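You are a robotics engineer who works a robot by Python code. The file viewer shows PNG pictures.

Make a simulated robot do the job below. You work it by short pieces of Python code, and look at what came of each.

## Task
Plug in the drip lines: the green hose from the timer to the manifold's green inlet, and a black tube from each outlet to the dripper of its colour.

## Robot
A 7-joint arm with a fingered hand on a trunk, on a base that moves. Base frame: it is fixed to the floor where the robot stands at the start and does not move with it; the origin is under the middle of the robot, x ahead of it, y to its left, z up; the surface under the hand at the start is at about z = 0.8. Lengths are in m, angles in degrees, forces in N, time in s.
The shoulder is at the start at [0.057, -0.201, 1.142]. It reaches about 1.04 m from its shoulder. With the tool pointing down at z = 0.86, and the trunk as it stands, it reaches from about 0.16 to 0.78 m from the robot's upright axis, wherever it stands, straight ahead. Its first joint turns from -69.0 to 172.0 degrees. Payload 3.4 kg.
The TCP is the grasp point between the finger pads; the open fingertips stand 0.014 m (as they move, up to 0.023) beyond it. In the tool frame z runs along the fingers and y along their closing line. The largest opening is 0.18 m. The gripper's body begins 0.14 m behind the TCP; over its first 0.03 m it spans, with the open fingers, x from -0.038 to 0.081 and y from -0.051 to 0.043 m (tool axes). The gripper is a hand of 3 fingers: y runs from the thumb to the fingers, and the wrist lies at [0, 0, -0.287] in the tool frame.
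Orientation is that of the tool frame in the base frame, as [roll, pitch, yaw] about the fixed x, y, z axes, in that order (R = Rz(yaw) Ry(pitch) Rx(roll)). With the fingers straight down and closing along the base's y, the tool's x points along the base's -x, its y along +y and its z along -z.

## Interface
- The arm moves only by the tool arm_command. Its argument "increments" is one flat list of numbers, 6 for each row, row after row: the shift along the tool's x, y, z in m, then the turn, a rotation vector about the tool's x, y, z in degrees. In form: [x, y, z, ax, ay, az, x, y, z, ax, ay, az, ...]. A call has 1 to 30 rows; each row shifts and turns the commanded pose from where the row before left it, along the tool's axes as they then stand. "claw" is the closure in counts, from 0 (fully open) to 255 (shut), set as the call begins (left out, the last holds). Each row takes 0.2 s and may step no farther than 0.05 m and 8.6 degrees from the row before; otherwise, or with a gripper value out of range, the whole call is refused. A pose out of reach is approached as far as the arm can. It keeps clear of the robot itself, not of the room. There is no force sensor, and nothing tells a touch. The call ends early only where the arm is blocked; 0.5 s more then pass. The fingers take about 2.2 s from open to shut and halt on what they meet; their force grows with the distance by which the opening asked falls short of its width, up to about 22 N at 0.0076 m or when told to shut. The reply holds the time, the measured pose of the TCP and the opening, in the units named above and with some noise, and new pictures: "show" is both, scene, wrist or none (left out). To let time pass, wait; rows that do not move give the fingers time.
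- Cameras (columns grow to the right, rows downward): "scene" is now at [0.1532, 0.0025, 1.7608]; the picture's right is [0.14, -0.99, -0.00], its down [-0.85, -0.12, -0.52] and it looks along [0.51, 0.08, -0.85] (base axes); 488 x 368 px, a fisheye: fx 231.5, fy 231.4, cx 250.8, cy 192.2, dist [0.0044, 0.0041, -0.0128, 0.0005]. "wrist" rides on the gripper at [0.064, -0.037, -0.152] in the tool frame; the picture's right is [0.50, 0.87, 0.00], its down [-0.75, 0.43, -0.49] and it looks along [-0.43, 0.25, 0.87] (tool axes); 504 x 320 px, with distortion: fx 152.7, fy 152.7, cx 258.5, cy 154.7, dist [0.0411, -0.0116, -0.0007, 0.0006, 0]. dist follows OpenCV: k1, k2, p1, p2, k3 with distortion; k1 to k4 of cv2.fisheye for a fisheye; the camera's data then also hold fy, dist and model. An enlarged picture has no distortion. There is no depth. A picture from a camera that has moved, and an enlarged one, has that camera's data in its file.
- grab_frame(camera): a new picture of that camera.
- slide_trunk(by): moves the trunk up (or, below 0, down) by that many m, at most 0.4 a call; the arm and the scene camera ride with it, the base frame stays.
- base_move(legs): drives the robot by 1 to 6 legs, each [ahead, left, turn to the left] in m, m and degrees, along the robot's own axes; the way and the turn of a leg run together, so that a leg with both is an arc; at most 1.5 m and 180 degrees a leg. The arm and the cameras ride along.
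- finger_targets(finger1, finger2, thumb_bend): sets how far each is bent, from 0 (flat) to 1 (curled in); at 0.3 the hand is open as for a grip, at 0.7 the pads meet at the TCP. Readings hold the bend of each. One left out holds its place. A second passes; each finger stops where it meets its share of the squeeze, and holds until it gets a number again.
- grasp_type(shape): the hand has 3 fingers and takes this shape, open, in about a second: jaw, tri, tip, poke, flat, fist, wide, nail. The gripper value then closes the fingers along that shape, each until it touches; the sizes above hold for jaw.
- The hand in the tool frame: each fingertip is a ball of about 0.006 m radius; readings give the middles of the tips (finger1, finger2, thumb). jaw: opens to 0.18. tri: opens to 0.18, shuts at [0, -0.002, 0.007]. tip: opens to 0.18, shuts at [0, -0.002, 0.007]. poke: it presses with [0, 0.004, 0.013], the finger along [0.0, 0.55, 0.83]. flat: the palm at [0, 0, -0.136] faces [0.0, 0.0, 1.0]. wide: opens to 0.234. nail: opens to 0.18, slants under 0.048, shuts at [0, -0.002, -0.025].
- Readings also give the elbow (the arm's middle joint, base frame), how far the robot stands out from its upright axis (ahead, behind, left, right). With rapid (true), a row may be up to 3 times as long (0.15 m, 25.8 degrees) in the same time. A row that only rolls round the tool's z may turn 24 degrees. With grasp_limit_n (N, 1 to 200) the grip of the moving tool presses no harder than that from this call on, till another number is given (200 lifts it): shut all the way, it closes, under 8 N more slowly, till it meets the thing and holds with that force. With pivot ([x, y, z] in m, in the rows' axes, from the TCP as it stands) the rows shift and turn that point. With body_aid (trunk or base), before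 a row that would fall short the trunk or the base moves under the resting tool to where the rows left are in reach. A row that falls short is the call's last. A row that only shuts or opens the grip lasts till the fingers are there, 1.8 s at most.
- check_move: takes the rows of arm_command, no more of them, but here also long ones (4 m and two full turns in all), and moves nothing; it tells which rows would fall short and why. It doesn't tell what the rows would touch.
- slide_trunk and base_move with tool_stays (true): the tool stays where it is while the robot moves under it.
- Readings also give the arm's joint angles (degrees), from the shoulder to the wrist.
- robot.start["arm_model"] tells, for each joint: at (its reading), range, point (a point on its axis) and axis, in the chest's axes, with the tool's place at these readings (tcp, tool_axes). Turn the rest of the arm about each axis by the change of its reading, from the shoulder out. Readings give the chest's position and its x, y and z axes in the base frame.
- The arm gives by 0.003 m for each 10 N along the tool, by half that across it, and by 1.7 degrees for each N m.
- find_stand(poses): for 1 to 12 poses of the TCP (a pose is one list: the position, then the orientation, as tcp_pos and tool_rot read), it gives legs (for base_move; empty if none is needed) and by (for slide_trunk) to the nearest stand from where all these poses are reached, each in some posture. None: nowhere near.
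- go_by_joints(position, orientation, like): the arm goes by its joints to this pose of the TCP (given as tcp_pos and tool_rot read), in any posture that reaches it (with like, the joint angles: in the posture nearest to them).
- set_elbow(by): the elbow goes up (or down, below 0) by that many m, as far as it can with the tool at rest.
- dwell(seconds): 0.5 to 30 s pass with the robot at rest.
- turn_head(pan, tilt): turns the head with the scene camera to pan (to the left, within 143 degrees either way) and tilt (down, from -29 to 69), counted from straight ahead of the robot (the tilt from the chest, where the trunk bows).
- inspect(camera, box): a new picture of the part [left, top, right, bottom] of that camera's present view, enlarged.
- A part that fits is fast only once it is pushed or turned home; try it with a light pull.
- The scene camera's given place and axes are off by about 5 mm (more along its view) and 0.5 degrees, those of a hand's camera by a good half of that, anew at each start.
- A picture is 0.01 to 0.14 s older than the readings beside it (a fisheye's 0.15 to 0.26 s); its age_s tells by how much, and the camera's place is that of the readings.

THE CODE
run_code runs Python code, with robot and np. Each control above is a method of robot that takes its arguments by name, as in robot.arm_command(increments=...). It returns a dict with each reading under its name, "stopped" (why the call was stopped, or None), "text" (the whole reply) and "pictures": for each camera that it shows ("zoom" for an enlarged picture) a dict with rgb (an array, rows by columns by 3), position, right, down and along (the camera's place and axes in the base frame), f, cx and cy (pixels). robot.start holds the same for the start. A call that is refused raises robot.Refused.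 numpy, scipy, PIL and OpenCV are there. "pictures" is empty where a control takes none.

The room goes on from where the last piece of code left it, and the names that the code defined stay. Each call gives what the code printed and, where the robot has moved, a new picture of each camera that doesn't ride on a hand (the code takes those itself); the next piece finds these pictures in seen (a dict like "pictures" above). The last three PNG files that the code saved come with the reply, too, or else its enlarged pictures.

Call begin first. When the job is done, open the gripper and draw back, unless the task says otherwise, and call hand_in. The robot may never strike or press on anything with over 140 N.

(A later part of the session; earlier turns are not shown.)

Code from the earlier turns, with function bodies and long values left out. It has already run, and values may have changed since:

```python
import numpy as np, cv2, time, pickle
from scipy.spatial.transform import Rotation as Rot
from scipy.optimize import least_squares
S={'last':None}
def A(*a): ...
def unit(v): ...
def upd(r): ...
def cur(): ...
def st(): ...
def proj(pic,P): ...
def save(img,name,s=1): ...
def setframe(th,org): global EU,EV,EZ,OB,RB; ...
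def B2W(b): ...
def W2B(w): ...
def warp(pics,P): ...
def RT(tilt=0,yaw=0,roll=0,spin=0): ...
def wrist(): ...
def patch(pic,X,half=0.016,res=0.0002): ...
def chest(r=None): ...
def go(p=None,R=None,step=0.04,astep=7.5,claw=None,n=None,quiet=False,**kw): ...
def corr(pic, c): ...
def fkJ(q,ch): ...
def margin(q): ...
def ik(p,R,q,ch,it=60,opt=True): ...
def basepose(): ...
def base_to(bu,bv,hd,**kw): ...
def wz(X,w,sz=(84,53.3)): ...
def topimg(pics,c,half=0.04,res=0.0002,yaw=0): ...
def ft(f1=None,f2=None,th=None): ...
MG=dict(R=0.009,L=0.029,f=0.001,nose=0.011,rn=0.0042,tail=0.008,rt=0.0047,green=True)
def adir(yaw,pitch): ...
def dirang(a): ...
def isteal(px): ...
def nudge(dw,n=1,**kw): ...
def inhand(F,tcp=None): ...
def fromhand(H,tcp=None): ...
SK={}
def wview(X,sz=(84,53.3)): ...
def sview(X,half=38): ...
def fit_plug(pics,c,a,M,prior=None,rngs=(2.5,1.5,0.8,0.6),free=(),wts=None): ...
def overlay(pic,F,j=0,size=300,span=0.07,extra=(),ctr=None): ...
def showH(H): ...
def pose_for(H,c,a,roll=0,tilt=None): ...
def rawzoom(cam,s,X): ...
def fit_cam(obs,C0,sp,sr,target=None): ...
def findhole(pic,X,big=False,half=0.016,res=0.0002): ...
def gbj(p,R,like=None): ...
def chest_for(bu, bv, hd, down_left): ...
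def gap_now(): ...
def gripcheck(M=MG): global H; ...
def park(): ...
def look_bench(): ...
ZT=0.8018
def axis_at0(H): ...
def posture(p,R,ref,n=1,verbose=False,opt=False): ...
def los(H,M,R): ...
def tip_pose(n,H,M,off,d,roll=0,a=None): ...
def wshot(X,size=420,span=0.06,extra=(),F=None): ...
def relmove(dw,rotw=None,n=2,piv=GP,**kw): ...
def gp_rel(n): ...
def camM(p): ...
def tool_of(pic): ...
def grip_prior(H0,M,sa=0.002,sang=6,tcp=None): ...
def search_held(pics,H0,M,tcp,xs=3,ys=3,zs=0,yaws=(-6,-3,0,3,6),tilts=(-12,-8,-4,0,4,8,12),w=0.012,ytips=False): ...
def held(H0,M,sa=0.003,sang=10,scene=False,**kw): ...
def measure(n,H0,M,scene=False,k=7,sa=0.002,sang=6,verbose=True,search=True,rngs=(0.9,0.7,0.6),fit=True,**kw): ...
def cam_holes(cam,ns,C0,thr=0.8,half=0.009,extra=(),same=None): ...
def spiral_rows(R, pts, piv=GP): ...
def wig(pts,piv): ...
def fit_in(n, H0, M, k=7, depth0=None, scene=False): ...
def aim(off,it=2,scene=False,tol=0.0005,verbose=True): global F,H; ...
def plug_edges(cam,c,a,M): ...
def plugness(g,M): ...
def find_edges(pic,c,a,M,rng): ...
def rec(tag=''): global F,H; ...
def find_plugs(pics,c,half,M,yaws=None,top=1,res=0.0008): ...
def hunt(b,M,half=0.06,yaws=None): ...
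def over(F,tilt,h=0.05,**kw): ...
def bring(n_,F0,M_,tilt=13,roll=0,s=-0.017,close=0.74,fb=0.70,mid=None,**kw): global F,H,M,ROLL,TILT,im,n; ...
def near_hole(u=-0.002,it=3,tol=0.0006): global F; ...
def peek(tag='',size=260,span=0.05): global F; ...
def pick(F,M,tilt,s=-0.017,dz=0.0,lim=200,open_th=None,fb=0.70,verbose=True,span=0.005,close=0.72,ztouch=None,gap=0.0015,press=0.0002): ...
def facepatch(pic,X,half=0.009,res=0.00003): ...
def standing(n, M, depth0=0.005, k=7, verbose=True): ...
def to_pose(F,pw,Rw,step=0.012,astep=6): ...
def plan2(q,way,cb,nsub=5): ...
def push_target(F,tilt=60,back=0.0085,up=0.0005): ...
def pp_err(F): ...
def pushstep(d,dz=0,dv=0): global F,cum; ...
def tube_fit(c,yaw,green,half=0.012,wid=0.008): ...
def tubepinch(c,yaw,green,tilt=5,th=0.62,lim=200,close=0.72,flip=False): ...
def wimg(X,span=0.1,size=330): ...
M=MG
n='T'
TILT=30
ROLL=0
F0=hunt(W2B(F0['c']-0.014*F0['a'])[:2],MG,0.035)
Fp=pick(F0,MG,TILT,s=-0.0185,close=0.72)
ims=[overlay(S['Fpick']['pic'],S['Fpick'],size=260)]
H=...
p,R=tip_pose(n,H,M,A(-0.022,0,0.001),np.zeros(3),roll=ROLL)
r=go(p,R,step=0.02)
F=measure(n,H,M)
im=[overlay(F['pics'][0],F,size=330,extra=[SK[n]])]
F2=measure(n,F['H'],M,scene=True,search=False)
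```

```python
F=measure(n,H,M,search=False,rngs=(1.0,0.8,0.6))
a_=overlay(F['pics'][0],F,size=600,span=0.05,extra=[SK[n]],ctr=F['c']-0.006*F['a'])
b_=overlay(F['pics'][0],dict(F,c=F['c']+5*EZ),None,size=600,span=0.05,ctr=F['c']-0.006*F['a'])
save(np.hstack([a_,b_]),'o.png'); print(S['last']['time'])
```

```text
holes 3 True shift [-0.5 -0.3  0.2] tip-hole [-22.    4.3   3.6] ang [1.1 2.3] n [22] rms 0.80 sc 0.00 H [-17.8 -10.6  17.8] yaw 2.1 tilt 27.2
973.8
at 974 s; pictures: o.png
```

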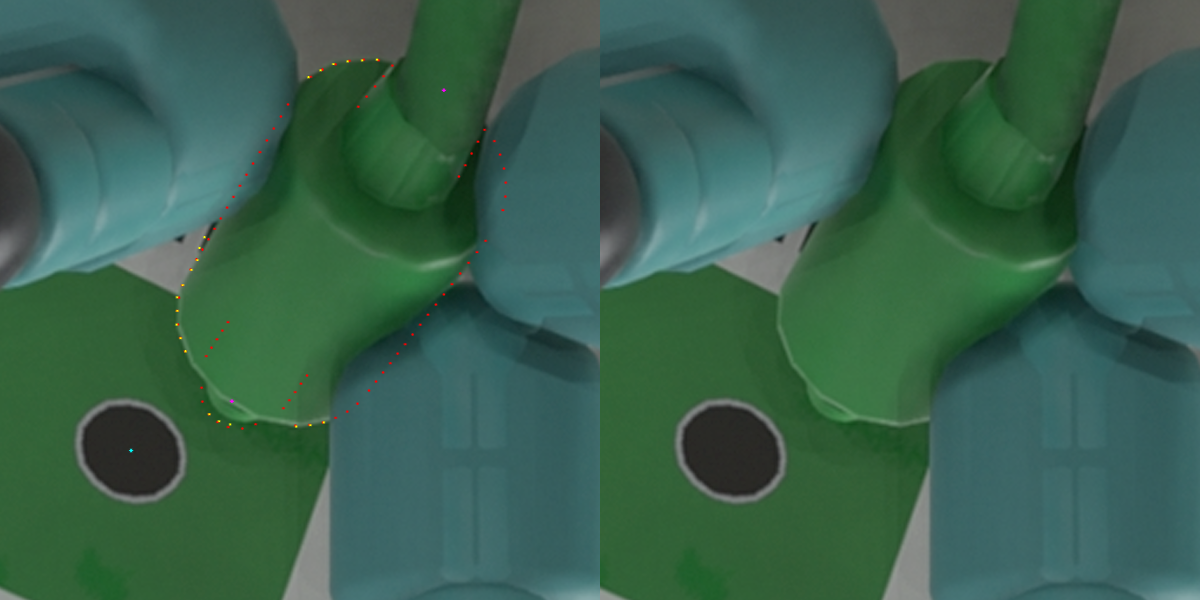

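```python
src='''
def aim2(off,it=3,tol=0.0005,fit=True,gain=0.85,atol=1.2,a=None,**kw):
    global F,H
    off=np.array(off,float); a=EU if a is None else a
    for i in range(it):
        p,R=pose_for(H,SK[n]+RB@off-M['nose']*a,a,roll=ROLL); pt,Rt=F['tcp']; ang=np.degrees(Rot.from_matrix(Rt.T@R).magnitude())
        da=np.degrees(np.arccos(min(1,F['a']@a))); e=off-F['tip']
        if np.hypot(e[1],e[2])<tol and abs(e[0])<0.0012 and da<atol: break
        if da>atol: to_pose(F,p,R,0.012,4)
        else: nudge(RB@(e*(gain if np.linalg.norm(e)<0.004 else 1)),max(1,int(np.ceil(np.linalg.norm(e)/0.012))))
        F=measure(n,H,M,**dict(dict(search=False,fit=fit,rngs=(1.0,0.8,0.6)),**kw))
        if fit: H=F['H']
    return np.hypot(*(off-F['tip'])[1:])
'''
open('lib16.py','w').write(src); exec(src)
H=F['H']; aim2([-0.010,0,0.0],it=3); im=[overlay(F['pics'][0],F,size=400,span=0.05,extra=[SK[n]],ctr=F['c']-0.004*F['a'])]
aim2([-0.002,0,0.0],it=3,fit=False); im.append(overlay(F['pics'][0],F,size=400,span=0.05,extra=[SK[n]],ctr=F['c']-0.004*F['a']))
save(np.hstack(im),'o.png'); st()
```

```text
holes 1 False shift [ 0.3 -0.6 -1.6] tip-hole [-10.4  -1.4  -1.1] ang [-0.3  0.2] n [23] rms 0.59 sc 0.00 H [-17.9 -10.7  17.9] yaw 1.7 tilt 26.8
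holes 1 False shift [-0.3  0.7 -1.1] tip-hole [-9.8  2.5 -0.5] ang [ 2.8 -0.4] n [20] rms 1.33 sc 0.00 H [-17.7  -9.   18.2] yaw 4.9 tilt 27.5
holes 2 False shift [-0.4  0.2 -0.8] tip-hole [-10.    0.5   0.8] ang [-2.   0.8] n [12] rms 1.02 sc 0.00 H [-18.   -9.   17.9] yaw 2.9 tilt 26.6
holes 1 False shift [-1.3  1.2 -1.4] tip-hole [-4.4 -0.1 -0.6] ang [-0.   0.2] n [0] rms 0.00 sc 0.00 H [-18.   -9.   17.9] yaw 2.9 tilt 26.6
holes 1 False shift [-0.5  0.4 -2. ] tip-hole [-3.2 -0.7 -1.4] ang [-0.1 -0.2] n [0] rms 0.00 sc 0.00 H [-18.   -9.   17.9] yaw 2.9 tilt 26.6
holes 1 False shift [ 0.2 -1.  -1.2] tip-hole [-3.1 -0.5 -0.6] ang [-0.2 -0.4] n [0] rms 0.00 sc 0.00 H [-18.   -9.   17.9] yaw 2.9 tilt 26.6
t 979.5 p [0.629, 0.2723, 0.8509] rot [179.8, 26.2, -174.3] w 0.0087 q [-10.6, 114.3, 14.5, 130.6, 73.3, -57.6, -16.2] base [-0.0761, 0.4358, 19.9] trunk [-0.183, 0.36]
at 980 s; pictures: scene, o.png
```

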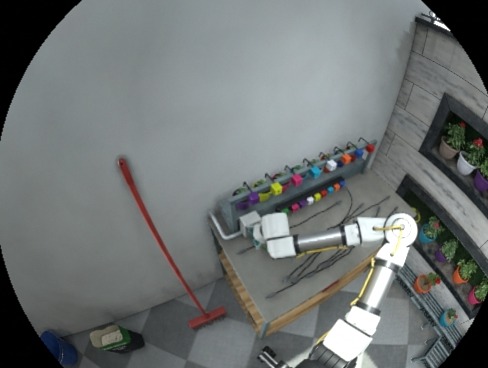

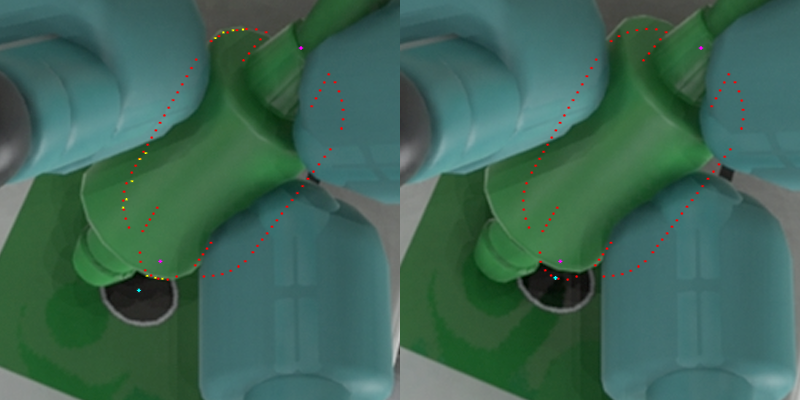

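```python
print(S['last']['fingertips'],S['last']['bend'])
Hs=H
z=wview(fromhand(H)[0]); tcp=tool_of(z)
def wide_fit(z,H0,M,tcp,yaws=range(-30,31,5),tilts=range(-15,16,5),xs=4,ys=4):
    H1,sc=search_held([z],H0,M,tcp,xs=xs,ys=ys,zs=0,yaws=yaws,tilts=tilts,w=0.001); c,a=fromhand(H1,tcp); p,R=tcp
    def pr(c,a):
        ct=R.T@(c-p); at=R.T@a; q=ct-at*ct[0]/at[0]; return [(q[2]-S['z0'])/0.0005]
    F=fit_plug([z],c,a,M,rngs=(1.2,0.8,0.6),prior=pr); F['H']=inhand(F,tcp); F['tcp']=tcp; F['sc']=sc; return F
F=wide_fit(z,(A(-0.0178,-0.013,0.018),unit(A(-0.88,-0.2,0.43))),M,tcp,yaws=range(-15,16,5),tilts=range(-15,11,5)); showH(F['H']); print(F['n'],F['sc'],(axis_at0(F['H'])*1000).round(1),(RB.T@(F['c']+M['nose']*F['a']-SK[n])*1000).round(1),dirang(F['a']))
save(overlay(z,F,size=600,span=0.06,extra=[SK[n]],ctr=F['c']-0.008*F['a']),'o.png')
```

```text
[[0.0065, -0.0009, 0.0067], [-0.0085, 0.0, 0.0081], [-0.0003, -0.0234, 0.0105]] [0.7, 0.69, 0.65]
H [-18.6 -14.8  14.2] yaw -9.8 tilt 14.7
[29] 0.7865181671231986 [  0.  -11.5   9.3] [-4.  -8.7  7.1] (np.float64(-13.130416916618449), np.float64(11.410243040344797))
at 980 s; pictures: o.png
```

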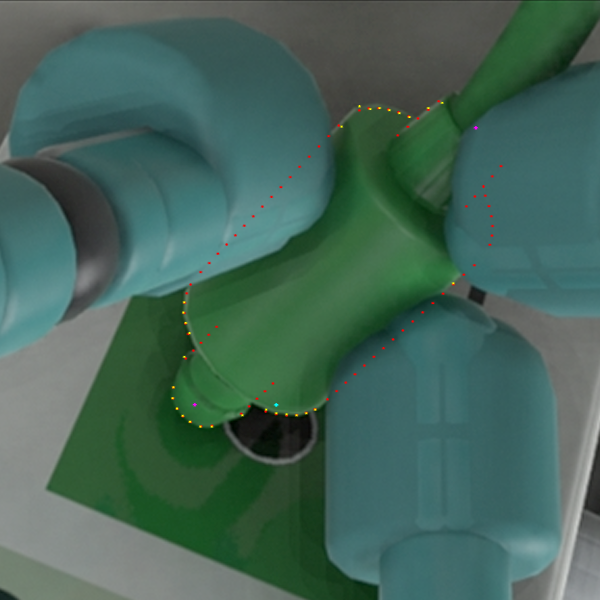

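```python
H=F['H']
p,R=cur(); r=go(p-0.075*EU+0.015*EV-0.012*EZ,RT(18,25,0,0),step=0.015); print(S['last']['fingertips'])
ims=[wimg(cur()[0],0.09)]
p,R=cur(); nudge((0.8215-p[2])*EZ,3); print(S['last']['fingertips'],cur()[0][2]); ims.append(wimg(cur()[0],0.09))
ft(0.66,0.66,0.58); nudge(0.035*EZ,3)
F0=hunt(W2B(cur()[0])[:2],MG,0.06); ims.append(cv2.resize(F0['img'],(330,330)))
save(np.hstack(ims),'o.png'); st()
```

```text
[[0.0066, -0.0019, 0.0068], [-0.0097, -0.0001, 0.0094], [-0.0003, -0.0234, 0.0105]]
[[0.0042, -0.0009, 0.0063], [-0.0097, -0.0001, 0.0094], [-0.0003, -0.0234, 0.0105]] 0.8221
hunt [0.608 0.259 0.811] 76 1.65
t 984.7 p [0.5585, 0.275, 0.8552] rot [-179.6, 18.2, -145.5] w 0.0307 q [4.6, 107.3, 8.4, 134.1, 91.3, -63.3, -55.1] base [-0.0761, 0.4358, 19.9] trunk [-0.183, 0.36]
at 985 s; pictures: scene, o.png
```

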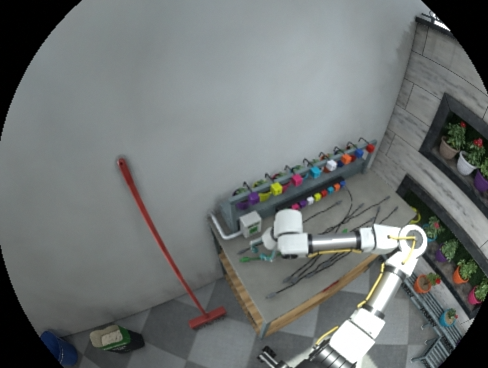

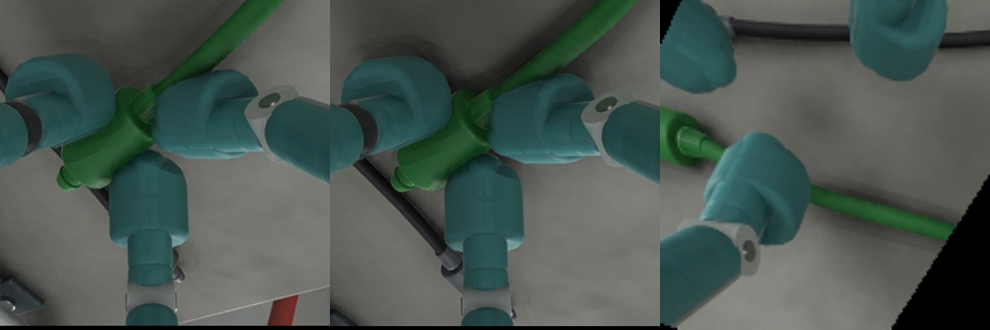

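```python
r=go(B2W([0.60,0.10,0.875]),RT(30,10,0,0)); 
ims=[]; from scipy.ndimage import map_coordinates
for nm in ('T','G','Mpink','Mpurple'):
    z=wview(SK[nm]); Q,sc,_=findhole(z,SK[nm],nm in 'TG'); rr=np.arange(0.002,0.007,0.00005); ph=np.radians(np.arange(0,360,5))
    P=Q+rr[None,:,None]*(np.cos(ph)[:,None,None]*EV+np.sin(ph)[:,None,None]*EZ); g=warp([z],P).astype(float); pr=g.min(-1).mean(0)
    print(nm,round(sc,2),(RB.T@(Q-SK[nm])*1000).round(1),'ring peak %.2f'%(rr[np.argmax(pr)]*1000),'inner edge %.2f'%(rr[np.argmax(np.gradient(pr))]*1000),'outer %.2f'%(rr[np.argmin(np.gradient(pr))]*1000),g[:,5].mean(0).round(),g[:,np.argmax(pr)].mean(0).round(),g[:,-1].mean(0).round())
    ims.append(cv2.resize(patch(z,Q,0.008,0.00005)[0] if isinstance(patch(z,Q,0.008,0.00005),tuple) else patch(z,Q,0.008,0.00005),(250,250)))
save(np.hstack(ims),'o.png')
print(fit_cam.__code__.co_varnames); i=open('lib6.py').read(); print(i)
```

```text
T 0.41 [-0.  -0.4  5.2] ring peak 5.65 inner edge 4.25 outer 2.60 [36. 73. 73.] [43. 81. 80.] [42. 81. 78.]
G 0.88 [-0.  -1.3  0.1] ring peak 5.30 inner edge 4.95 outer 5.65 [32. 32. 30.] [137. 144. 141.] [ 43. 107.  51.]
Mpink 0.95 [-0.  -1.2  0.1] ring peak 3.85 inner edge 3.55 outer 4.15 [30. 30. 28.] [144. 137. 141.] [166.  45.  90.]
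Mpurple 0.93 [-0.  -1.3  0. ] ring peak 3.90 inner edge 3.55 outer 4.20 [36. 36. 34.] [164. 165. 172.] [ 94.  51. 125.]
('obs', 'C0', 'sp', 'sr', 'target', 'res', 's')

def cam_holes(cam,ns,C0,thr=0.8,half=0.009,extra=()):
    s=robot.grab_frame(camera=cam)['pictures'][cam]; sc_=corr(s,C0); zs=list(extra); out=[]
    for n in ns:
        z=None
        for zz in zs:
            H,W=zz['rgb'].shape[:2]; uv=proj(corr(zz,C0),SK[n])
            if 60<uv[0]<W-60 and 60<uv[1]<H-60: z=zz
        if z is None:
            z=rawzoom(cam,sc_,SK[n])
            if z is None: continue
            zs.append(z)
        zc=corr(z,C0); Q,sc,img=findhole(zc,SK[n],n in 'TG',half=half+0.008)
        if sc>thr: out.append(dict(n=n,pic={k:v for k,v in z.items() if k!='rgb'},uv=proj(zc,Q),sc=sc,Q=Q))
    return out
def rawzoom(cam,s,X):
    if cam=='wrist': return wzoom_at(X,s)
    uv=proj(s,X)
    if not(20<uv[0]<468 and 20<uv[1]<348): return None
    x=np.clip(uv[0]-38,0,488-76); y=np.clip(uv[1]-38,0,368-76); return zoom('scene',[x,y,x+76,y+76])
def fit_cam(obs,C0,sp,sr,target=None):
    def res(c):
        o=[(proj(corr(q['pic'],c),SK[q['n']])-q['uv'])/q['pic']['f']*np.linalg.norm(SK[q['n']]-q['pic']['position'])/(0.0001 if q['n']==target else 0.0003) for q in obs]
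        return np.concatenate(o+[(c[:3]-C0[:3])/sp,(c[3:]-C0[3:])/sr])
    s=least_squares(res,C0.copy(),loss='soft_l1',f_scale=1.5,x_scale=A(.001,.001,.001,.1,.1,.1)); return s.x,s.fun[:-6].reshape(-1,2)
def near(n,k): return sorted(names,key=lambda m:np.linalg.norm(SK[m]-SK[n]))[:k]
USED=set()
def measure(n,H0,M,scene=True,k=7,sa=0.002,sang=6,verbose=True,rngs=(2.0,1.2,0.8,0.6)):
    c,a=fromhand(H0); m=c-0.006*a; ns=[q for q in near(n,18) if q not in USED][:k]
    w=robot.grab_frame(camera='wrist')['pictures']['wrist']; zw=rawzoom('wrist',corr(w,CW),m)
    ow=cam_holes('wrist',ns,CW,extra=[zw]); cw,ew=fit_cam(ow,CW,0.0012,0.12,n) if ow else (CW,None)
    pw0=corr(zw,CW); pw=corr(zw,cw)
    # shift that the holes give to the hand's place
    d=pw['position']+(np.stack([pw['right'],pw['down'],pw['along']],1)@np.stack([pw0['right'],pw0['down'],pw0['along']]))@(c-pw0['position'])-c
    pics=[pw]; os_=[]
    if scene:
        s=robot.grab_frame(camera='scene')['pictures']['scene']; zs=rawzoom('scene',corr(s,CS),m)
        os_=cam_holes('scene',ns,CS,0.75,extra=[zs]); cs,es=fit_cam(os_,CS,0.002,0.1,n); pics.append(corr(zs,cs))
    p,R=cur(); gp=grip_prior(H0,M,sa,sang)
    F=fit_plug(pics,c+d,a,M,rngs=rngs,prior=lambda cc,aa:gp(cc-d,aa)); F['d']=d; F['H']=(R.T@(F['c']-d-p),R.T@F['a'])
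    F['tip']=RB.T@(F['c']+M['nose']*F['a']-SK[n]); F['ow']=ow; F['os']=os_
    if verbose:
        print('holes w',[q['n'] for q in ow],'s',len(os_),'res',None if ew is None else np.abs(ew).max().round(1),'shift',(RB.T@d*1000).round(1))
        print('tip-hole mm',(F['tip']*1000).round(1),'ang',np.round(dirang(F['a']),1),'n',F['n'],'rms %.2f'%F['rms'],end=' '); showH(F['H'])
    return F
at 987 s; pictures: scene, o.png
```

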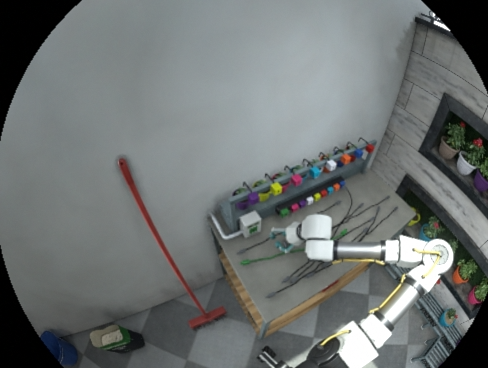

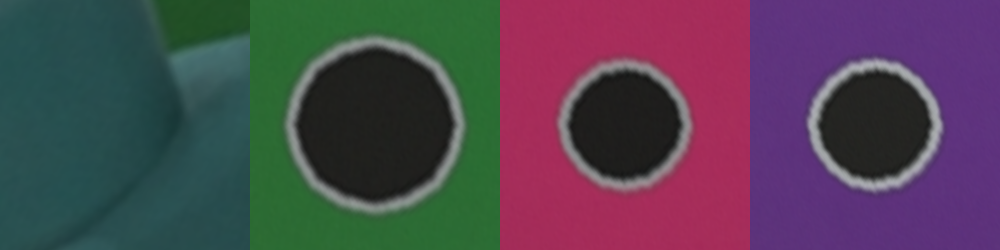

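```python
src='''
def findring(zc,X,big,half=0.004):
    ri=0.00495 if big else 0.00355; res=0.0001; k=int((half+ri+0.002)/res); gs=np.arange(-k,k+1)*res
    g=warp([zc],X+gs[None,:,None]*EV+gs[:,None,None]*EZ).astype(np.float32); g=cv2.GaussianBlur(g,(0,0),1.0); mn=g.min(-1); mx=g.max(-1)
    dark=((mx<70)&(mx-mn<9+0.1*mx)&(mx>3)).astype(np.float32); ph=np.radians(np.arange(0,360,7.5)); h=int(half/res); acc=np.zeros((2*h+1,2*h+1))
    def sh(im,r,p):
        dx=int(round(r*np.cos(p)/res)); dy=int(round(r*np.sin(p)/res)); return im[k+dy-h:k+dy+h+1,k+dx-h:k+dx+h+1]
    for p in ph:
        acc+=np.clip((sh(mn,ri+0.0003,p)-sh(mx,ri-0.0004,p))/(25+sh(mx,ri-0.0004,p)),0,1)*sh(dark,ri-0.0005,p)
    iy,ix=np.unravel_index(np.argmax(acc),acc.shape); q=A(ix-h,iy-h)*res; ph=np.radians(np.arange(0,360,4)); rr=np.arange(-0.0009,0.00061,0.00005)
    for it in range(2):
        D=np.stack([np.cos(ph),np.sin(ph)],1); P=(q+(ri+rr)[None,:,None]*D[:,None])/res+k; rm=lambda im:cv2.remap(im,P[...,0].astype(np.float32),P[...,1].astype(np.float32),cv2.INTER_LINEAR)
        pr=rm(mn); ok=(rm(dark)[:,2:7].min(1)>0.9)&(pr[:,18:].max(1)-pr[:,2:7].mean(1)>25)
        if ok.sum()<15: return X,0.0
        lo=pr[:,2:7].mean(1); hi=pr[:,18:].max(1); f=np.clip((pr-lo[:,None])/np.maximum(hi-lo,1)[:,None],0,1); f=np.maximum.accumulate(np.clip((f-0.25)/0.4,0,1),axis=1)
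        e=(rr[-1]-f.sum(1)*0.00005+0.00005)[ok]; Dk=D[ok]
        s=least_squares(lambda x:np.append((Dk@x[:2]+x[2]-e*1000)/0.08,x[2]/0.03),np.zeros(3),loss='soft_l1'); q=q+s.x[:2]/1000
    good=np.abs(s.fun[:-1])<2.5
    return X+q[0]*EV+q[1]*EZ,good.sum()/len(ph)
def cam_holes(cam,ns,C0,thr=0.8,half=0.009,extra=(),same=None):
    s=robot.grab_frame(camera=cam)['pictures'][cam]; sc_=corr(s,C0); zs=list(extra); out=[]
    for n in ns:
        z=None
        if (SK[n]-sc_['position'])@sc_['along']<0.3*np.linalg.norm(SK[n]-sc_['position']): continue
        for zz in zs:
            H,W=zz['rgb'].shape[:2]; uv=proj(corr(zz,C0),SK[n])
            if 45<uv[0]<W-45 and 45<uv[1]<H-45: z=zz
        if z is None:
            z=rawzoom(cam,sc_,SK[n])
            if z is None: continue
            if same is not None: z.update({k:same[k] for k in('position','right','down','along')})
            zs.append(z)
        zc=corr(z,C0); Q,sc,img=findhole(zc,SK[n],n in 'TG',half=half+0.008)
        ok=sc>thr and np.linalg.norm(Q-SK[n])<0.007
        if not ok and cam=='wrist' and np.linalg.norm(SK[n]-sc_['position'])<0.26:
            Q,fr=findring(zc,SK[n],n in 'TG'); ok=fr>=0.28; sc=-fr
        if ok: out.append(dict(n=n,pic={k:v for k,v in z.items() if k!='rgb'},uv=proj(zc,Q),sc=sc,Q=Q))
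    return out
'''
open('lib17.py','w').write(src); exec(src)
for nm in ('T','G','Mpink','Mpurple','Mwhite','Myellow'):
    z=wview(SK[nm]); Q,sc,_=findhole(z,SK[nm],nm in 'TG'); Q2,fr=findring(z,SK[nm],nm in 'TG'); print(nm,round(sc,2),(RB.T@(Q-SK[nm])*1000).round(2),round(fr,2),(RB.T@(Q2-SK[nm])*1000).round(2))
Q2,fr=findring(F['pics'][0],SK['T'],True); print(fr,(RB.T@(Q2-SK['T'])*1000).round(2))
save(overlay(F['pics'][0],F,size=400,span=0.04,extra=[Q2+0.00495*(np.cos(p)*EV+np.sin(p)*EZ) for p in np.arange(0,6.28,0.5)],ctr=SK['T']),'o.png')
```

```text
T 0.42 [-0.   -0.44  5.15] 0.0 [0. 0. 0.]
G 0.88 [-0.   -1.28  0.05] 1.0 [-0.   -1.3   0.07]
Mpink 0.95 [-0.   -1.16  0.11] 1.0 [ 0.   -1.16  0.11]
Mpurple 0.93 [-0.   -1.29  0.04] 1.0 [ 0.   -1.29  0.04]
Traceback (most recent call last):
  File "code140", line 42, in <module>
    z=wview(SK[nm]); Q,sc,_=findhole(z,SK[nm],nm in 'TG'); Q2,fr=findring(z,SK[nm],nm in 'TG'); print(nm,round(sc,2),(RB.T@(Q-SK[nm])*1000).round(2),round(fr,2),(RB.T@(Q2-SK[nm])*1000).round(2))
                            ~~~~~~~~^^^^^^^^^^^^^^^^^^^^^
  File "code39", line 4, in findhole
    img,P=patch(pic,X,half,res); g=img.astype(np.float32).max(2)
          ~~~~~^^^^^^^^^^^^^^^^
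  File "code9", line 7, in patch
    return warp([pic],P),P
           ~~~~^^^^^^^^^
TypeError: 'NoneType' object is not subscriptable
at 987 s; pictures: 2145_zoom.png, 2147_zoom.png, 2149_zoom.png
```

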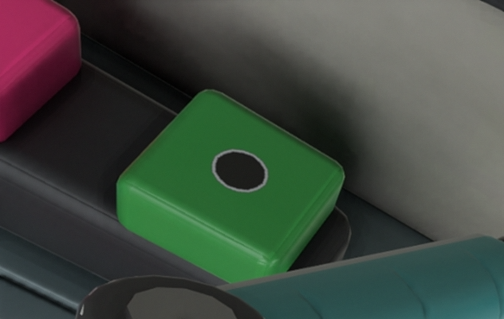

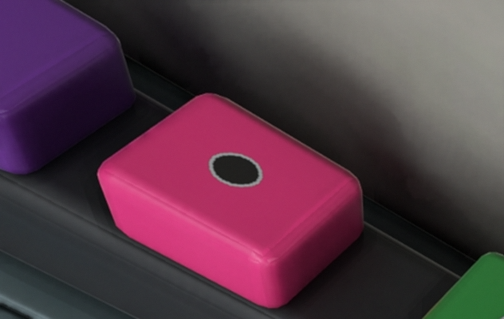

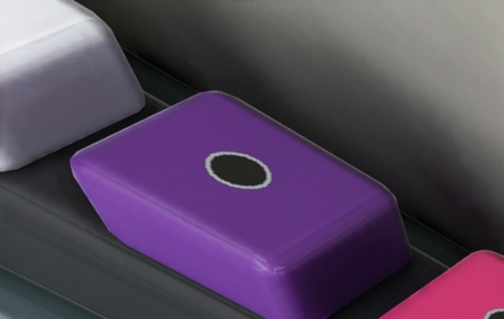

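```python
Q2,fr=findring(F['pics'][0],SK['T'],True); print(fr,(RB.T@(Q2-SK['T'])*1000).round(2))
ims=[overlay(F['pics'][0],F,size=260,span=0.03,extra=[Q2+0.00495*(np.cos(p)*EV+np.sin(p)*EZ) for p in np.arange(0,6.28,0.5)],ctr=SK['T'])]
TILT=30
r=go(B2W([0.57,0.2,0.88]),RT(TILT,45,0,0)); r=over(F0,TILT,h=0.045); print(r['ok']); st()
F0=hunt(W2B(F0['c']-0.014*F0['a'])[:2],MG,0.035)
Fp=pick(F0,MG,TILT,s=-0.0155,close=0.72)
ims+=[overlay(S['Fpick']['pic'],S['Fpick'],size=260)]
if Fp is not None:
    H=Fp['H']; showH(H); nudge(0.012*EZ,2)
    F=held(H,M,ys=3); H=F['H']; showH(H); print(S['last']['time'],F['n'],F['sc'],S['last']['fingertips']); ims.append(overlay(F['pics'][0],F,size=260,span=0.05))
    zs=sview(F['c']-0.008*F['a'],30); ims.append(overlay(zs,F,None,size=260))
save(np.hstack(ims),'o.png'); st()
```

```text
0.5111111111111111 [ 0.   -0.06  2.17]
True
t 990.3 p [0.5482, 0.3296, 0.8604] rot [179.7, 30.1, -95.2] w 0.0307 q [43.5, 77.4, -15.3, 123.2, 102.5, -82.5, -115.2] base [-0.0761, 0.4358, 19.9] trunk [-0.183, 0.36]
hunt [0.6   0.265 0.811] 76 1.88
pick err mm: s -1.1 y -0.1 z -0.2 [50]
[[0.0064, 0.0032, 0.0061], [-0.0055, 0.004, 0.006], [0.0004, -0.0226, 0.0104]] 995.9 z0 8.1 cam 7.4
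H [-12.2 -13.2  14.9] yaw 0.2 tilt 31.6
H [-13.3  -9.1  14.5] yaw 5.7 tilt 26.0
996.8 [20] 1.056335380176703 [[0.0056, 0.0021, 0.0057], [-0.0059, 0.0037, 0.0066], [-0.0002, -0.0247, 0.0092]]
t 996.8 p [0.5349, 0.3379, 0.8305] rot [179.5, 30.2, -95.0] w 0.0118 q [37.8, 79.3, -15.6, 125.9, 100.7, -76.6, -115.6] base [-0.0761, 0.4358, 19.9] trunk [-0.183, 0.36]
at 997 s; pictures: scene, o.png
```

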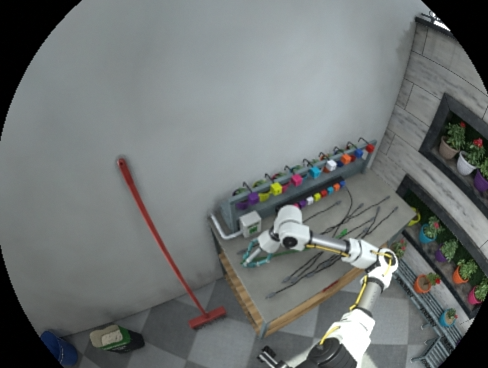

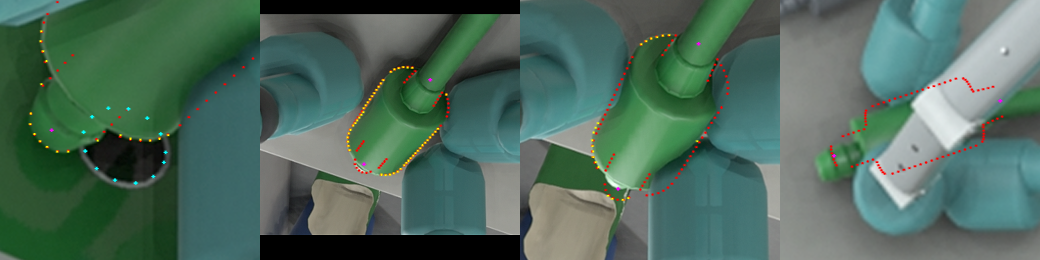

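```python
H=(A(-0.0133,-0.0112,0.016),unit(A(-0.866,0.0,0.5)))
p,R=tip_pose(n,H,M,A(-0.035,0,-0.012),np.zeros(3),roll=ROLL); r=go(p,R,step=0.03,astep=8.5); print(r['ok'],S['last']['time'],S['last']['fingertips'])
F=measure(n,H,M,yaws=(-8,-6,-4,-2,0,2,4,6,8),tilts=(-12,-8,-4,0,4)); 
a_=overlay(F['pics'][0],F,size=500,span=0.05,extra=[SK[n]],ctr=F['c']-0.006*F['a'])
b_=overlay(F['pics'][0],dict(F,c=F['c']+5*EZ),None,size=500,span=0.05,ctr=F['c']-0.006*F['a'])
save(np.hstack([a_,b_]),'o.png')
```

```text
True 999.1 [[0.0064, 0.0002, 0.006], [-0.0049, 0.0018, 0.0066], [-0.0001, -0.0246, 0.0096]]
holes 2 True shift [-0.  -0.  -0.8] tip-hole [-35.9   7.7 -13.6] ang [ 7.  -0.1] n [17] rms 0.68 sc 1.06 H [-11.6  -9.6  14.8] yaw 7.0 tilt 30.3
at 999 s; pictures: scene, o.png
```

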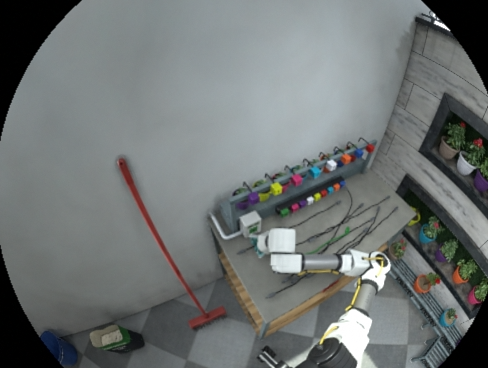

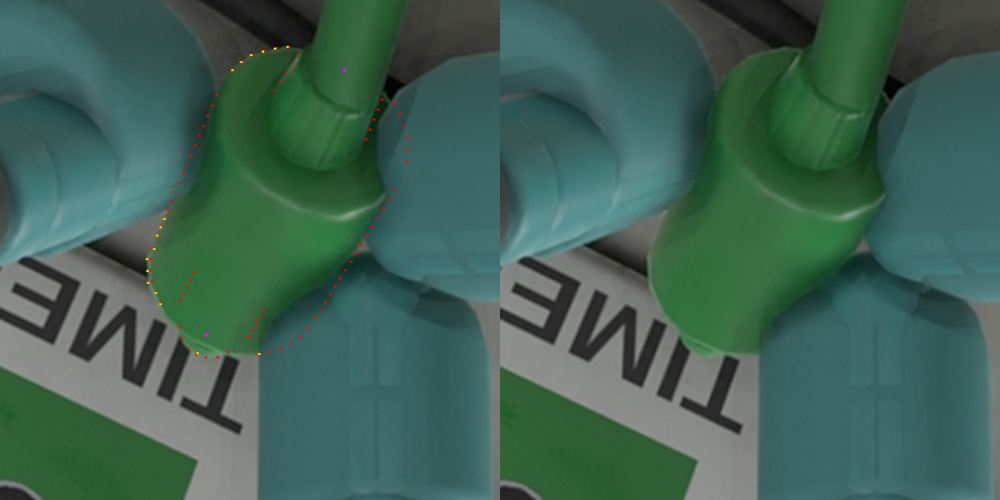

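```python
H=F['H']; aa=adir(3,1.5)
aim2([-0.018,0,0.0],it=1,a=aa,search=True,xs=1,ys=0.75,yaws=(-6,-4,-2,0,2,4),tilts=(-8,-4,0,4)); im=[overlay(F['pics'][0],F,size=400,span=0.05,extra=[SK[n]],ctr=F['c']-0.004*F['a'])]
Hk=H
if F['n'][0]>=14 and F['rms']<1.0:
    aim2([-0.003,0,0.0],it=3,fit=False,a=aa); im.append(overlay(F['pics'][0],F,size=400,span=0.05,extra=[SK[n]],ctr=F['c']-0.004*F['a']))
save(np.hstack(im),'o.png'); st(); print(S['last']['fingertips'])
```

```text
holes 3 True shift [-0.3  0.8 -0.1] tip-hole [-17.9  -0.    2. ] ang [3.4 3.7] n [19] rms 0.59 sc 0.88 H [-12.3  -9.5  14.8] yaw 7.4 tilt 28.2
holes 2 True shift [ 1.3 -0.2 -0.6] tip-hole [-2.4 -0.2  0.6] ang [2.9 1.4] n [0] rms 0.00 sc 0.00 H [-12.3  -9.5  14.8] yaw 7.4 tilt 28.2
holes 3 True shift [-0.3 -0.7 -1.1] tip-hole [-3.5 -0.3 -0.2] ang [2.9 1.4] n [0] rms 0.00 sc 0.00 H [-12.3  -9.5  14.8] yaw 7.4 tilt 28.2
t 1001.8 p [0.6354, 0.2732, 0.8495] rot [179.9, 29.6, -175.7] w 0.0117 q [46.4, 67.9, -25.3, 131.2, 55.2, -96.3, -29.5] base [-0.0761, 0.4358, 19.9] trunk [-0.183, 0.36]
[[0.0068, -0.0006, 0.0054], [-0.0039, 0.0021, 0.0061], [-0.0001, -0.0246, 0.0096]]
at 1002 s; pictures: scene, o.png
```

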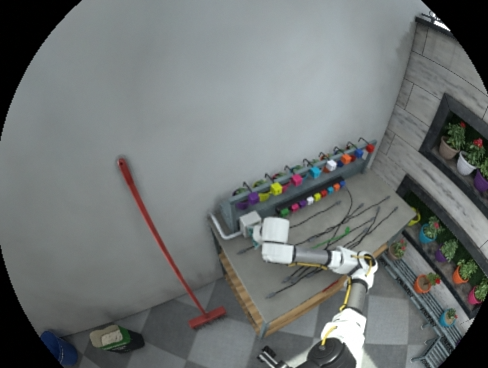

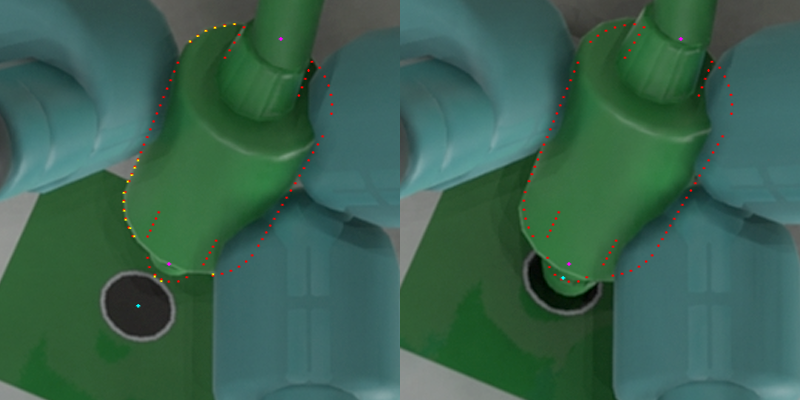

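```python
F=measure(n,H,M,xs=1,ys=0.75,yaws=(-4,-2,0,2,4),tilts=(-10,-8,-6,-4,-2,0)); print(S['last']['time'])
save(overlay(F['pics'][0],F,size=600,span=0.05,extra=[SK[n]],ctr=F['c']-0.004*F['a']),'o.png')
```

```text
holes 3 True shift [-0.3 -0.8 -0.9] tip-hole [-5.1 -0.5  3.8] ang [ 5.5 10.1] n [20] rms 0.75 sc 0.36 H [-12.1 -10.2  12.4] yaw 9.8 tilt 19.2
1001.8
at 1006 s; pictures: o.png
```

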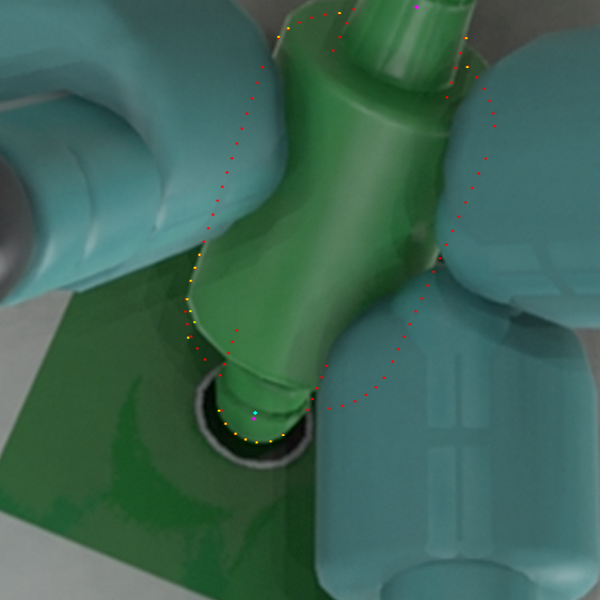

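```python
ims=[wimg(cur()[0],0.08)]
p,R=cur(); r=go(p-0.075*EU+0.0*EV-0.014*EZ,RT(22,25,0,0),step=0.02); print(S['last']['fingertips'])
ims+=[wimg(cur()[0],0.09)]
p,R=cur(); nudge((0.8225-p[2])*EZ,2); print(S['last']['fingertips'],cur()[0][2])
ft(0.66,0.66,0.58); nudge(0.035*EZ,3)
F0=hunt(W2B(cur()[0])[:2]+A(0,0.03),MG,0.08); ims.append(cv2.resize(F0['img'],(330,330)))
save(np.hstack(ims),'o.png'); st()
```

```text
[[0.006, 0.0028, 0.0085], [-0.0061, 0.003, 0.0062], [-0.0004, -0.0113, 0.0069]]
[[0.006, 0.0028, 0.0085], [-0.0061, 0.003, 0.0062], [-0.0004, -0.0113, 0.0069]] 0.8226
hunt [0.673 0.186 0.811] 36 1.4
t 1011.2 p [0.5596, 0.2615, 0.8556] rot [179.8, 22.1, -146.1] w 0.0299 q [30.1, 93.7, -11.7, 135.4, 84.8, -72.8, -57.5] base [-0.0761, 0.4358, 19.9] trunk [-0.183, 0.36]
at 1011 s; pictures: scene, o.png
```

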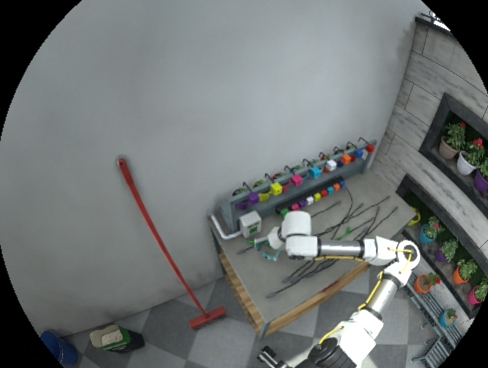

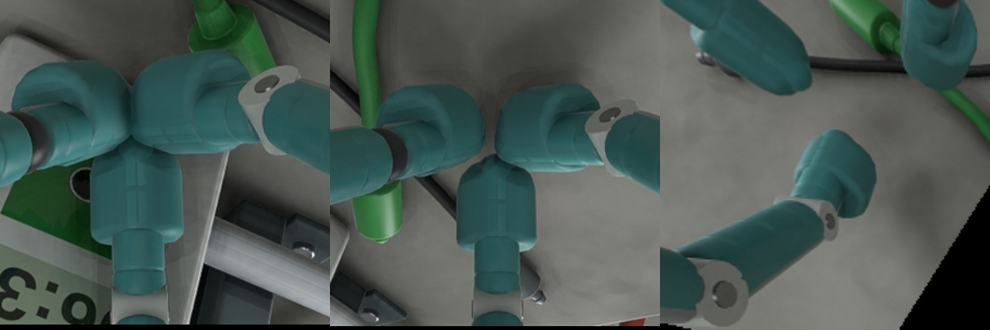

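```python
r=go(B2W([0.59,0.17,0.875]),RT(5,40,0,0)); ft(0.64,0.64,0.58)
w=wrist(); c=B2W([0.62,0.14,ZT+0.0035]); z=wz(c,w,(200,127)); img,P=topimg([z],c,0.06,0.0005)
m=(plugness(img.astype(np.float32),MG)>0.5)&(~isteal(img.astype(np.float32))); Pb=W2B(P[m]); sel=np.abs(Pb[:,0]-0.617)<0.01
X=Pb[sel].mean(0); d=np.linalg.svd((Pb[sel]-X)[:,:2],full_matrices=False)[2][0]; d*=np.sign(d[0]); yw=np.degrees(np.arctan2(d[1],d[0])); print(X,yw,sel.sum())
ims=[cv2.resize(img,(330,330))]
if sel.sum()>200 and 10<yw<70:
    out=tubepinch(B2W(X),yw,True)
    if out:
        nudge(0.025*EZ,3); ims.append(wimg(cur()[0],0.16))
        p,R=cur(); r=go(B2W([0.555,0.135,p[2]]),RT(5,45,0,0),step=0.015)
        nudge(-0.022*EZ,3); ft(0.66,0.66,0.6); nudge(0.05*EZ,3)
        F0=hunt((0.59,0.20),MG,0.06); ims.append(cv2.resize(F0['img'],(330,330)))
save(np.hstack(ims),'o.png'); st()
```

```text
[0.6175 0.1269 0.8053] 45.465051632878534 817
tube [0.6178 0.1265 0.8053] 41 sc 0.93
z 1.7
[[0.0053, 0.006, 0.0075], [-0.0061, 0.0057, 0.0079], [0.0001, -0.008, 0.0083]]
hunt [0.604 0.214 0.811] 60 1.69
t 1024.2 p [0.5265, 0.2176, 0.8687] rot [179.9, 5.2, -126.0] w 0.0238 q [60.7, 82.6, -30.5, 127.1, 95.9, -102.3, -81.2] base [-0.0761, 0.4358, 19.9] trunk [-0.183, 0.36]
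at 1024 s; pictures: scene, o.png
```

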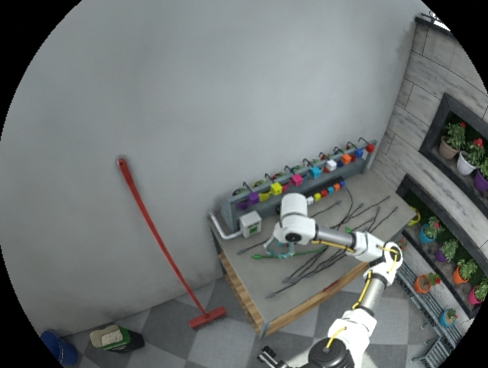

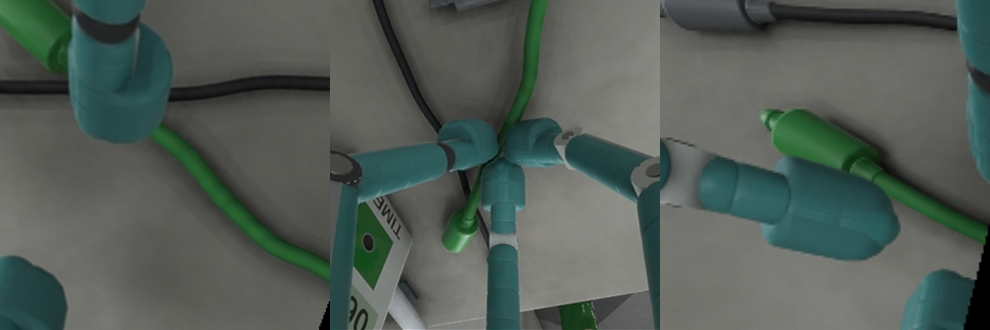

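```python
print([j['range'] for j in robot.start['arm_model']['joints']] if 'joints' in robot.start['arm_model'] else robot.start['arm_model'].keys())
r=go(B2W([0.55,0.15,0.92]),RT(25,45,0,0))
print(posture(*cur(),[5,100,10,130,95,-68,-80],opt=False)); st()
q=np.array(S['last']['joint angles'])
for p,R in [(B2W([0.595,0.2,0.82]),RT(27,60,0,0)),(B2W([0.63,0.17,0.83]),RT(38,20,0,0)),(B2W([0.665,0.17,0.845]),RT(42,-5,0,0)),(B2W([0.68,0.17,0.85]),RT(27,-5,0,0)),(B2W([0.60,0.16,0.92]),RT(35,0,0,-45)),(B2W([0.66,0.16,0.85]),RT(60,0,0,-90))]:
    q,e,_=ik(p,R,q,chest(),it=40,opt=False); print(q.round(),round(e,4),round(margin(q)))
```

```text
dict_keys(['at', 'range', 'point', 'axis', 'slides', 'tcp', 'tool_axes'])
posture [  14.   70.   32.  133.   95. -103.  -84.] e 0.000 m 11 zmin 0.92 umax 0.56 0.48
t 1027.9 p [0.519, 0.2321, 0.9209] rot [179.8, 25.1, -126.1] w 0.0238 q [15.4, 69.4, 31.3, 134.1, 95.0, -103.8, -83.7] base [-0.0761, 0.4358, 19.9] trunk [-0.183, 0.36]
True
t 1027.9 p [0.519, 0.2321, 0.9209] rot [179.8, 25.1, -126.1] w 0.0238 q [15.4, 69.4, 31.3, 134.1, 95.0, -103.8, -83.7] base [-0.0761, 0.4358, 19.9] trunk [-0.183, 0.36]
[  19.   68.    8.  127.   87.  -88. -103.] 0.0 17
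[  5.  61.  16. 138.  56. -82. -63.] 0.0 6
[ 25.  63. -12. 138.  35. -91. -30.] 0.0 6
[  47.   60.  -21.  126.   54. -103.  -35.] 0.0 12
[ 23.  74.   8. 144.  63. -97. -77.] 0.0062 0
[  -8.   64.    4.  141.   10.  -65. -116.] 0.0 3
at 1028 s; pictures: scene
```

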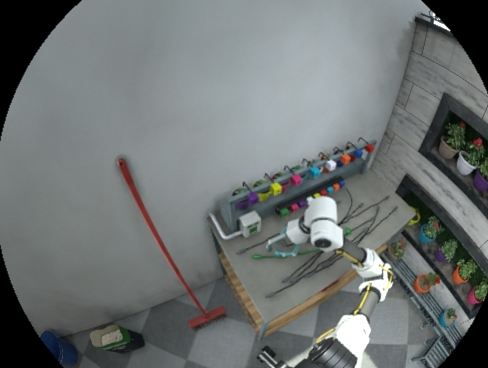

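```python
print(robot.start['arm_model']['range'])
def seqm(ch,way,q0,opt0=True,show=False):
    q=np.array(q0,float); q,e,_=ik(*way[0],q,ch,it=60,opt=opt0); ms=[margin(q)]; es=[e]; qs=[q]
    for (p0,R0),(p1,R1) in zip(way[:-1],way[1:]):
        w=Rot.from_matrix(R0.T@R1).as_rotvec()
        for s in (0.33,0.67,1):
            q,e,_=ik(p0+(p1-p0)*s,R0@Rot.from_rotvec(w*s).as_matrix(),q,ch,it=15,opt=False); ms.append(margin(q)); es.append(e)
        qs.append(q)
    if show: print(np.array(qs).round())
    return min(ms),max(es),qs
wayT=[(B2W([0.55,0.15,0.92]),RT(25,45,0,0)),(B2W([0.595,0.2,0.82]),RT(27,60,0,0)),(B2W([0.63,0.17,0.83]),RT(38,20,0,0)),(B2W([0.665,0.17,0.845]),RT(42,-5,0,0)),(B2W([0.68,0.17,0.85]),RT(27,-5,0,0)),(B2W([0.62,0.16,0.90]),RT(35,0,0,-45)),(B2W([0.66,0.16,0.85]),RT(60,0,0,-90))]
for bu in (-0.05,-0.11,-0.17):
    for bv in (0.34,0.42):
        for dl in (0.183,):
            m,e,qs=seqm(chest_for(bu,bv,10,dl),wayT,[5,105,10,120,95,-68,-80]); print(bu,bv,dl,round(m),round(e,4),qs[0].round(),qs[3].round(),qs[-1].round())
```

```text
[[-66.0, 170.0], [-23.0, 147.0], [-147.0, 147.0], [2.0, 144.0], [-164.0, 164.0], [-115.0, 115.0], [-172.0, 172.0]]
-0.05 0.34 0.183 5 0.0 [ -3. 107.  27. 133. 102. -61. -75.] [-39. 123.  33. 132.  42. -62.  15.] [-36. 123.  14. 136.   3. -63. -54.]
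-0.05 0.42 0.183 6 0.0 [ 25.  99.   2. 128. 104. -70. -87.] [-26. 114.  19. 132.  41. -55.   6.] [-20. 109.  -1. 133.  -1. -52. -65.]
-0.11 0.34 0.183 12 0.0 [-17. 113.  36. 122. 105. -58. -80.] [-43. 127.  38. 122.  46. -57.  10.] [-40. 125.  20. 126.   7. -56. -56.]
-0.11 0.42 0.183 16 0.0 [ -6. 106.  27. 117. 107. -64. -92.] [-34. 119.  27. 121.  45. -50.   3.] [-32. 114.  11. 123.   2. -47. -63.]
-0.17 0.34 0.183 6 0.0 [-27. 119.  43. 110. 109. -57. -86.] [-46. 133.  38. 110.  51. -50.   6.] [-44. 130.  24. 115.  10. -49. -56.]
-0.17 0.42 0.183 10 0.0 [-22. 113.  38. 105. 112. -61. -97.] [-40. 126.  30. 110.  51. -44.   0.] [-39. 119.  19. 113.   6. -41. -62.]
at 1028 s; pictures: none, as the robot has not moved
```

```python
base_to(-0.11,0.42,10); print(basepose())
def setq(p,R,ref,opt=True):
    q,e,_=ik(p,R,np.array(ref,float),chest(),it=60,opt=opt); q0=np.array(S['last']['joint angles'])
    T=[fkJ(q0*(1-s)+s*q,chest()) for s in np.linspace(0,1,12)]; tc=np.array([W2B(t[0]) for t in T]); wr=np.array([W2B(t[3][5]) for t in T])
    print('setq',q.round(),'e %.3f m %.0f'%(e,margin(q)),'zmin %.2f umax %.2f %.2f'%(tc[:,2].min(),tc[:,0].max(),wr[:,0].max()))
    if e>0.003 or tc[:,2].min()<0.88 or tc[:,0].max()>0.62 or wr[:,0].max()>0.63: print('not taken'); return False
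    r=gbj(p,R,q); return r is not None and not r['stopped']
print(setq(B2W([0.55,0.15,0.93]),RT(25,45,0,0),[-6,106,27,117,107,-64,-92]))
TILT=27
r=over(F0,TILT,h=0.045); print(r['ok']); st()
F0=hunt(W2B(F0['c']-0.014*F0['a'])[:2],MG,0.035)
Fp=pick(F0,MG,TILT,s=-0.0168,close=0.72)
ims=[overlay(S['Fpick']['pic'],S['Fpick'],size=300)]
if Fp is not None:
    H=Fp['H']; showH(H); ims.append(wimg(fromhand(H)[0]-0.01*F0['a'],0.06,300))
save(np.hstack(ims),'o.png'); st()
```

```text
base [-0.1141  0.4216 11.33  ]
[-0.114   0.4216 11.33  ]
setq [ -2. 105.  24. 117. 107. -66. -91.] e 0.000 m 27 zmin 0.92 umax 0.55 0.46
t 1033.3 p [0.5205, 0.2315, 0.9301] rot [179.7, 24.8, -126.3] w 0.0238 q [-2.7, 104.5, 25.1, 118.0, 106.8, -67.0, -90.2] base [-0.1776, 0.3989, 20.2] trunk [-0.184, 0.358]
True
True
t 1034.9 p [0.5437, 0.2909, 0.861] rot [-179.5, 27.3, -110.8] w 0.0238 q [-22.2, 113.1, 30.8, 112.0, 113.9, -51.7, -109.6] base [-0.1776, 0.399, 20.2] trunk [-0.184, 0.358]
hunt [0.603 0.214 0.811] 60 2.01
pick err mm: s -0.3 y 0.7 z -0.3 [45]
[[0.0061, 0.0043, 0.0086], [-0.0062, 0.0054, 0.008], [-0.0001, -0.0225, 0.0105]] 1042.9 z0 8.1 cam 5.7
H [-15.  -12.4  14.1] yaw 0.7 tilt 29.2
t 1042.9 p [0.5428, 0.2855, 0.8178] rot [179.6, 27.2, -111.2] w 0.0123 q [-26.6, 112.4, 29.5, 112.0, 111.9, -47.4, -110.8] base [-0.1776, 0.399, 20.2] trunk [-0.184, 0.358]
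at 1043 s; pictures: scene, o.png
```

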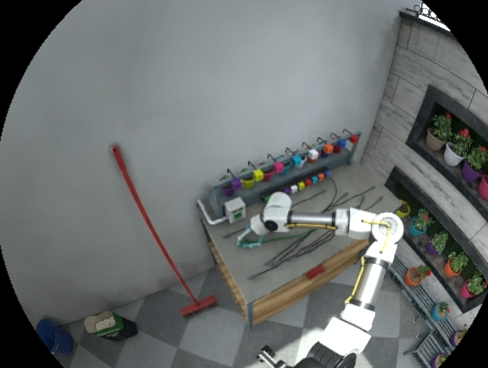

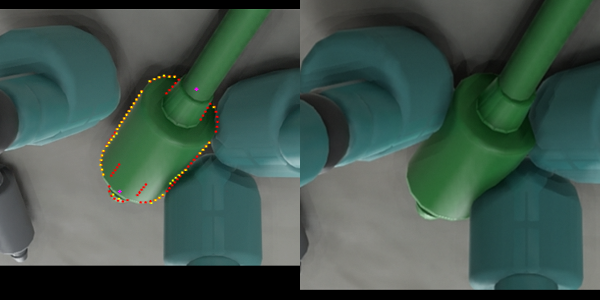

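```python
H=(A(-0.0152,-0.0106,0.0158),unit(A(-np.cos(np.radians(27)),0.02,np.sin(np.radians(27)))))
c,a=fromhand(H); p,R=pose_for(H,c+0.014*EZ,adir(dirang(a)[0]-8,7)); go(p,R,step=0.01)
aa=adir(4,13)
p,R=tip_pose(n,H,M,A(-0.022,0,-0.004),np.zeros(3),roll=ROLL,a=aa); r=go(p,R,step=0.02,astep=8.5); print(r['ok'],S['last']['time'],S['last']['fingertips'])
F=measure(n,H,M,xs=2,ys=1.5,yaws=(-2,0,2,4,6,8,10),tilts=(-6,-3,0,3,6)); H=F['H']
a_=overlay(F['pics'][0],F,size=400,span=0.05,extra=[SK[n]],ctr=F['c']-0.006*F['a'])
upd(robot.dwell(seconds=1.0)); print(S['last']['time'],S['last']['fingertips'])
F=measure(n,H,M,search=False); 
b_=overlay(F['pics'][0],F,size=400,span=0.05,extra=[SK[n]],ctr=F['c']-0.006*F['a'])
save(np.hstack([a_,b_]),'o.png')
```

```text
True 1045.6 [[0.0072, 0.0028, 0.0083], [-0.0052, 0.0032, 0.0076], [-0.0002, -0.023, 0.0102]]
holes 2 True shift [-1.1 -0.1 -1.7] tip-hole [-22.3   6.5  -4.3] ang [ 8.2 11.4] n [22] rms 0.76 sc 0.90 H [-15.4  -8.8  16.2] yaw 4.8 tilt 28.5
1046.6 [[0.0072, 0.0028, 0.0083], [-0.0052, 0.0032, 0.0076], [-0.0002, -0.023, 0.0102]]
holes 2 True shift [-1.1 -0.1 -1.6] tip-hole [-22.4   6.4  -4.5] ang [ 8.2 11.4] n [21] rms 0.69 sc 0.00 H [-15.3  -8.8  16.1] yaw 4.8 tilt 28.6
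at 1047 s; pictures: scene, o.png
```

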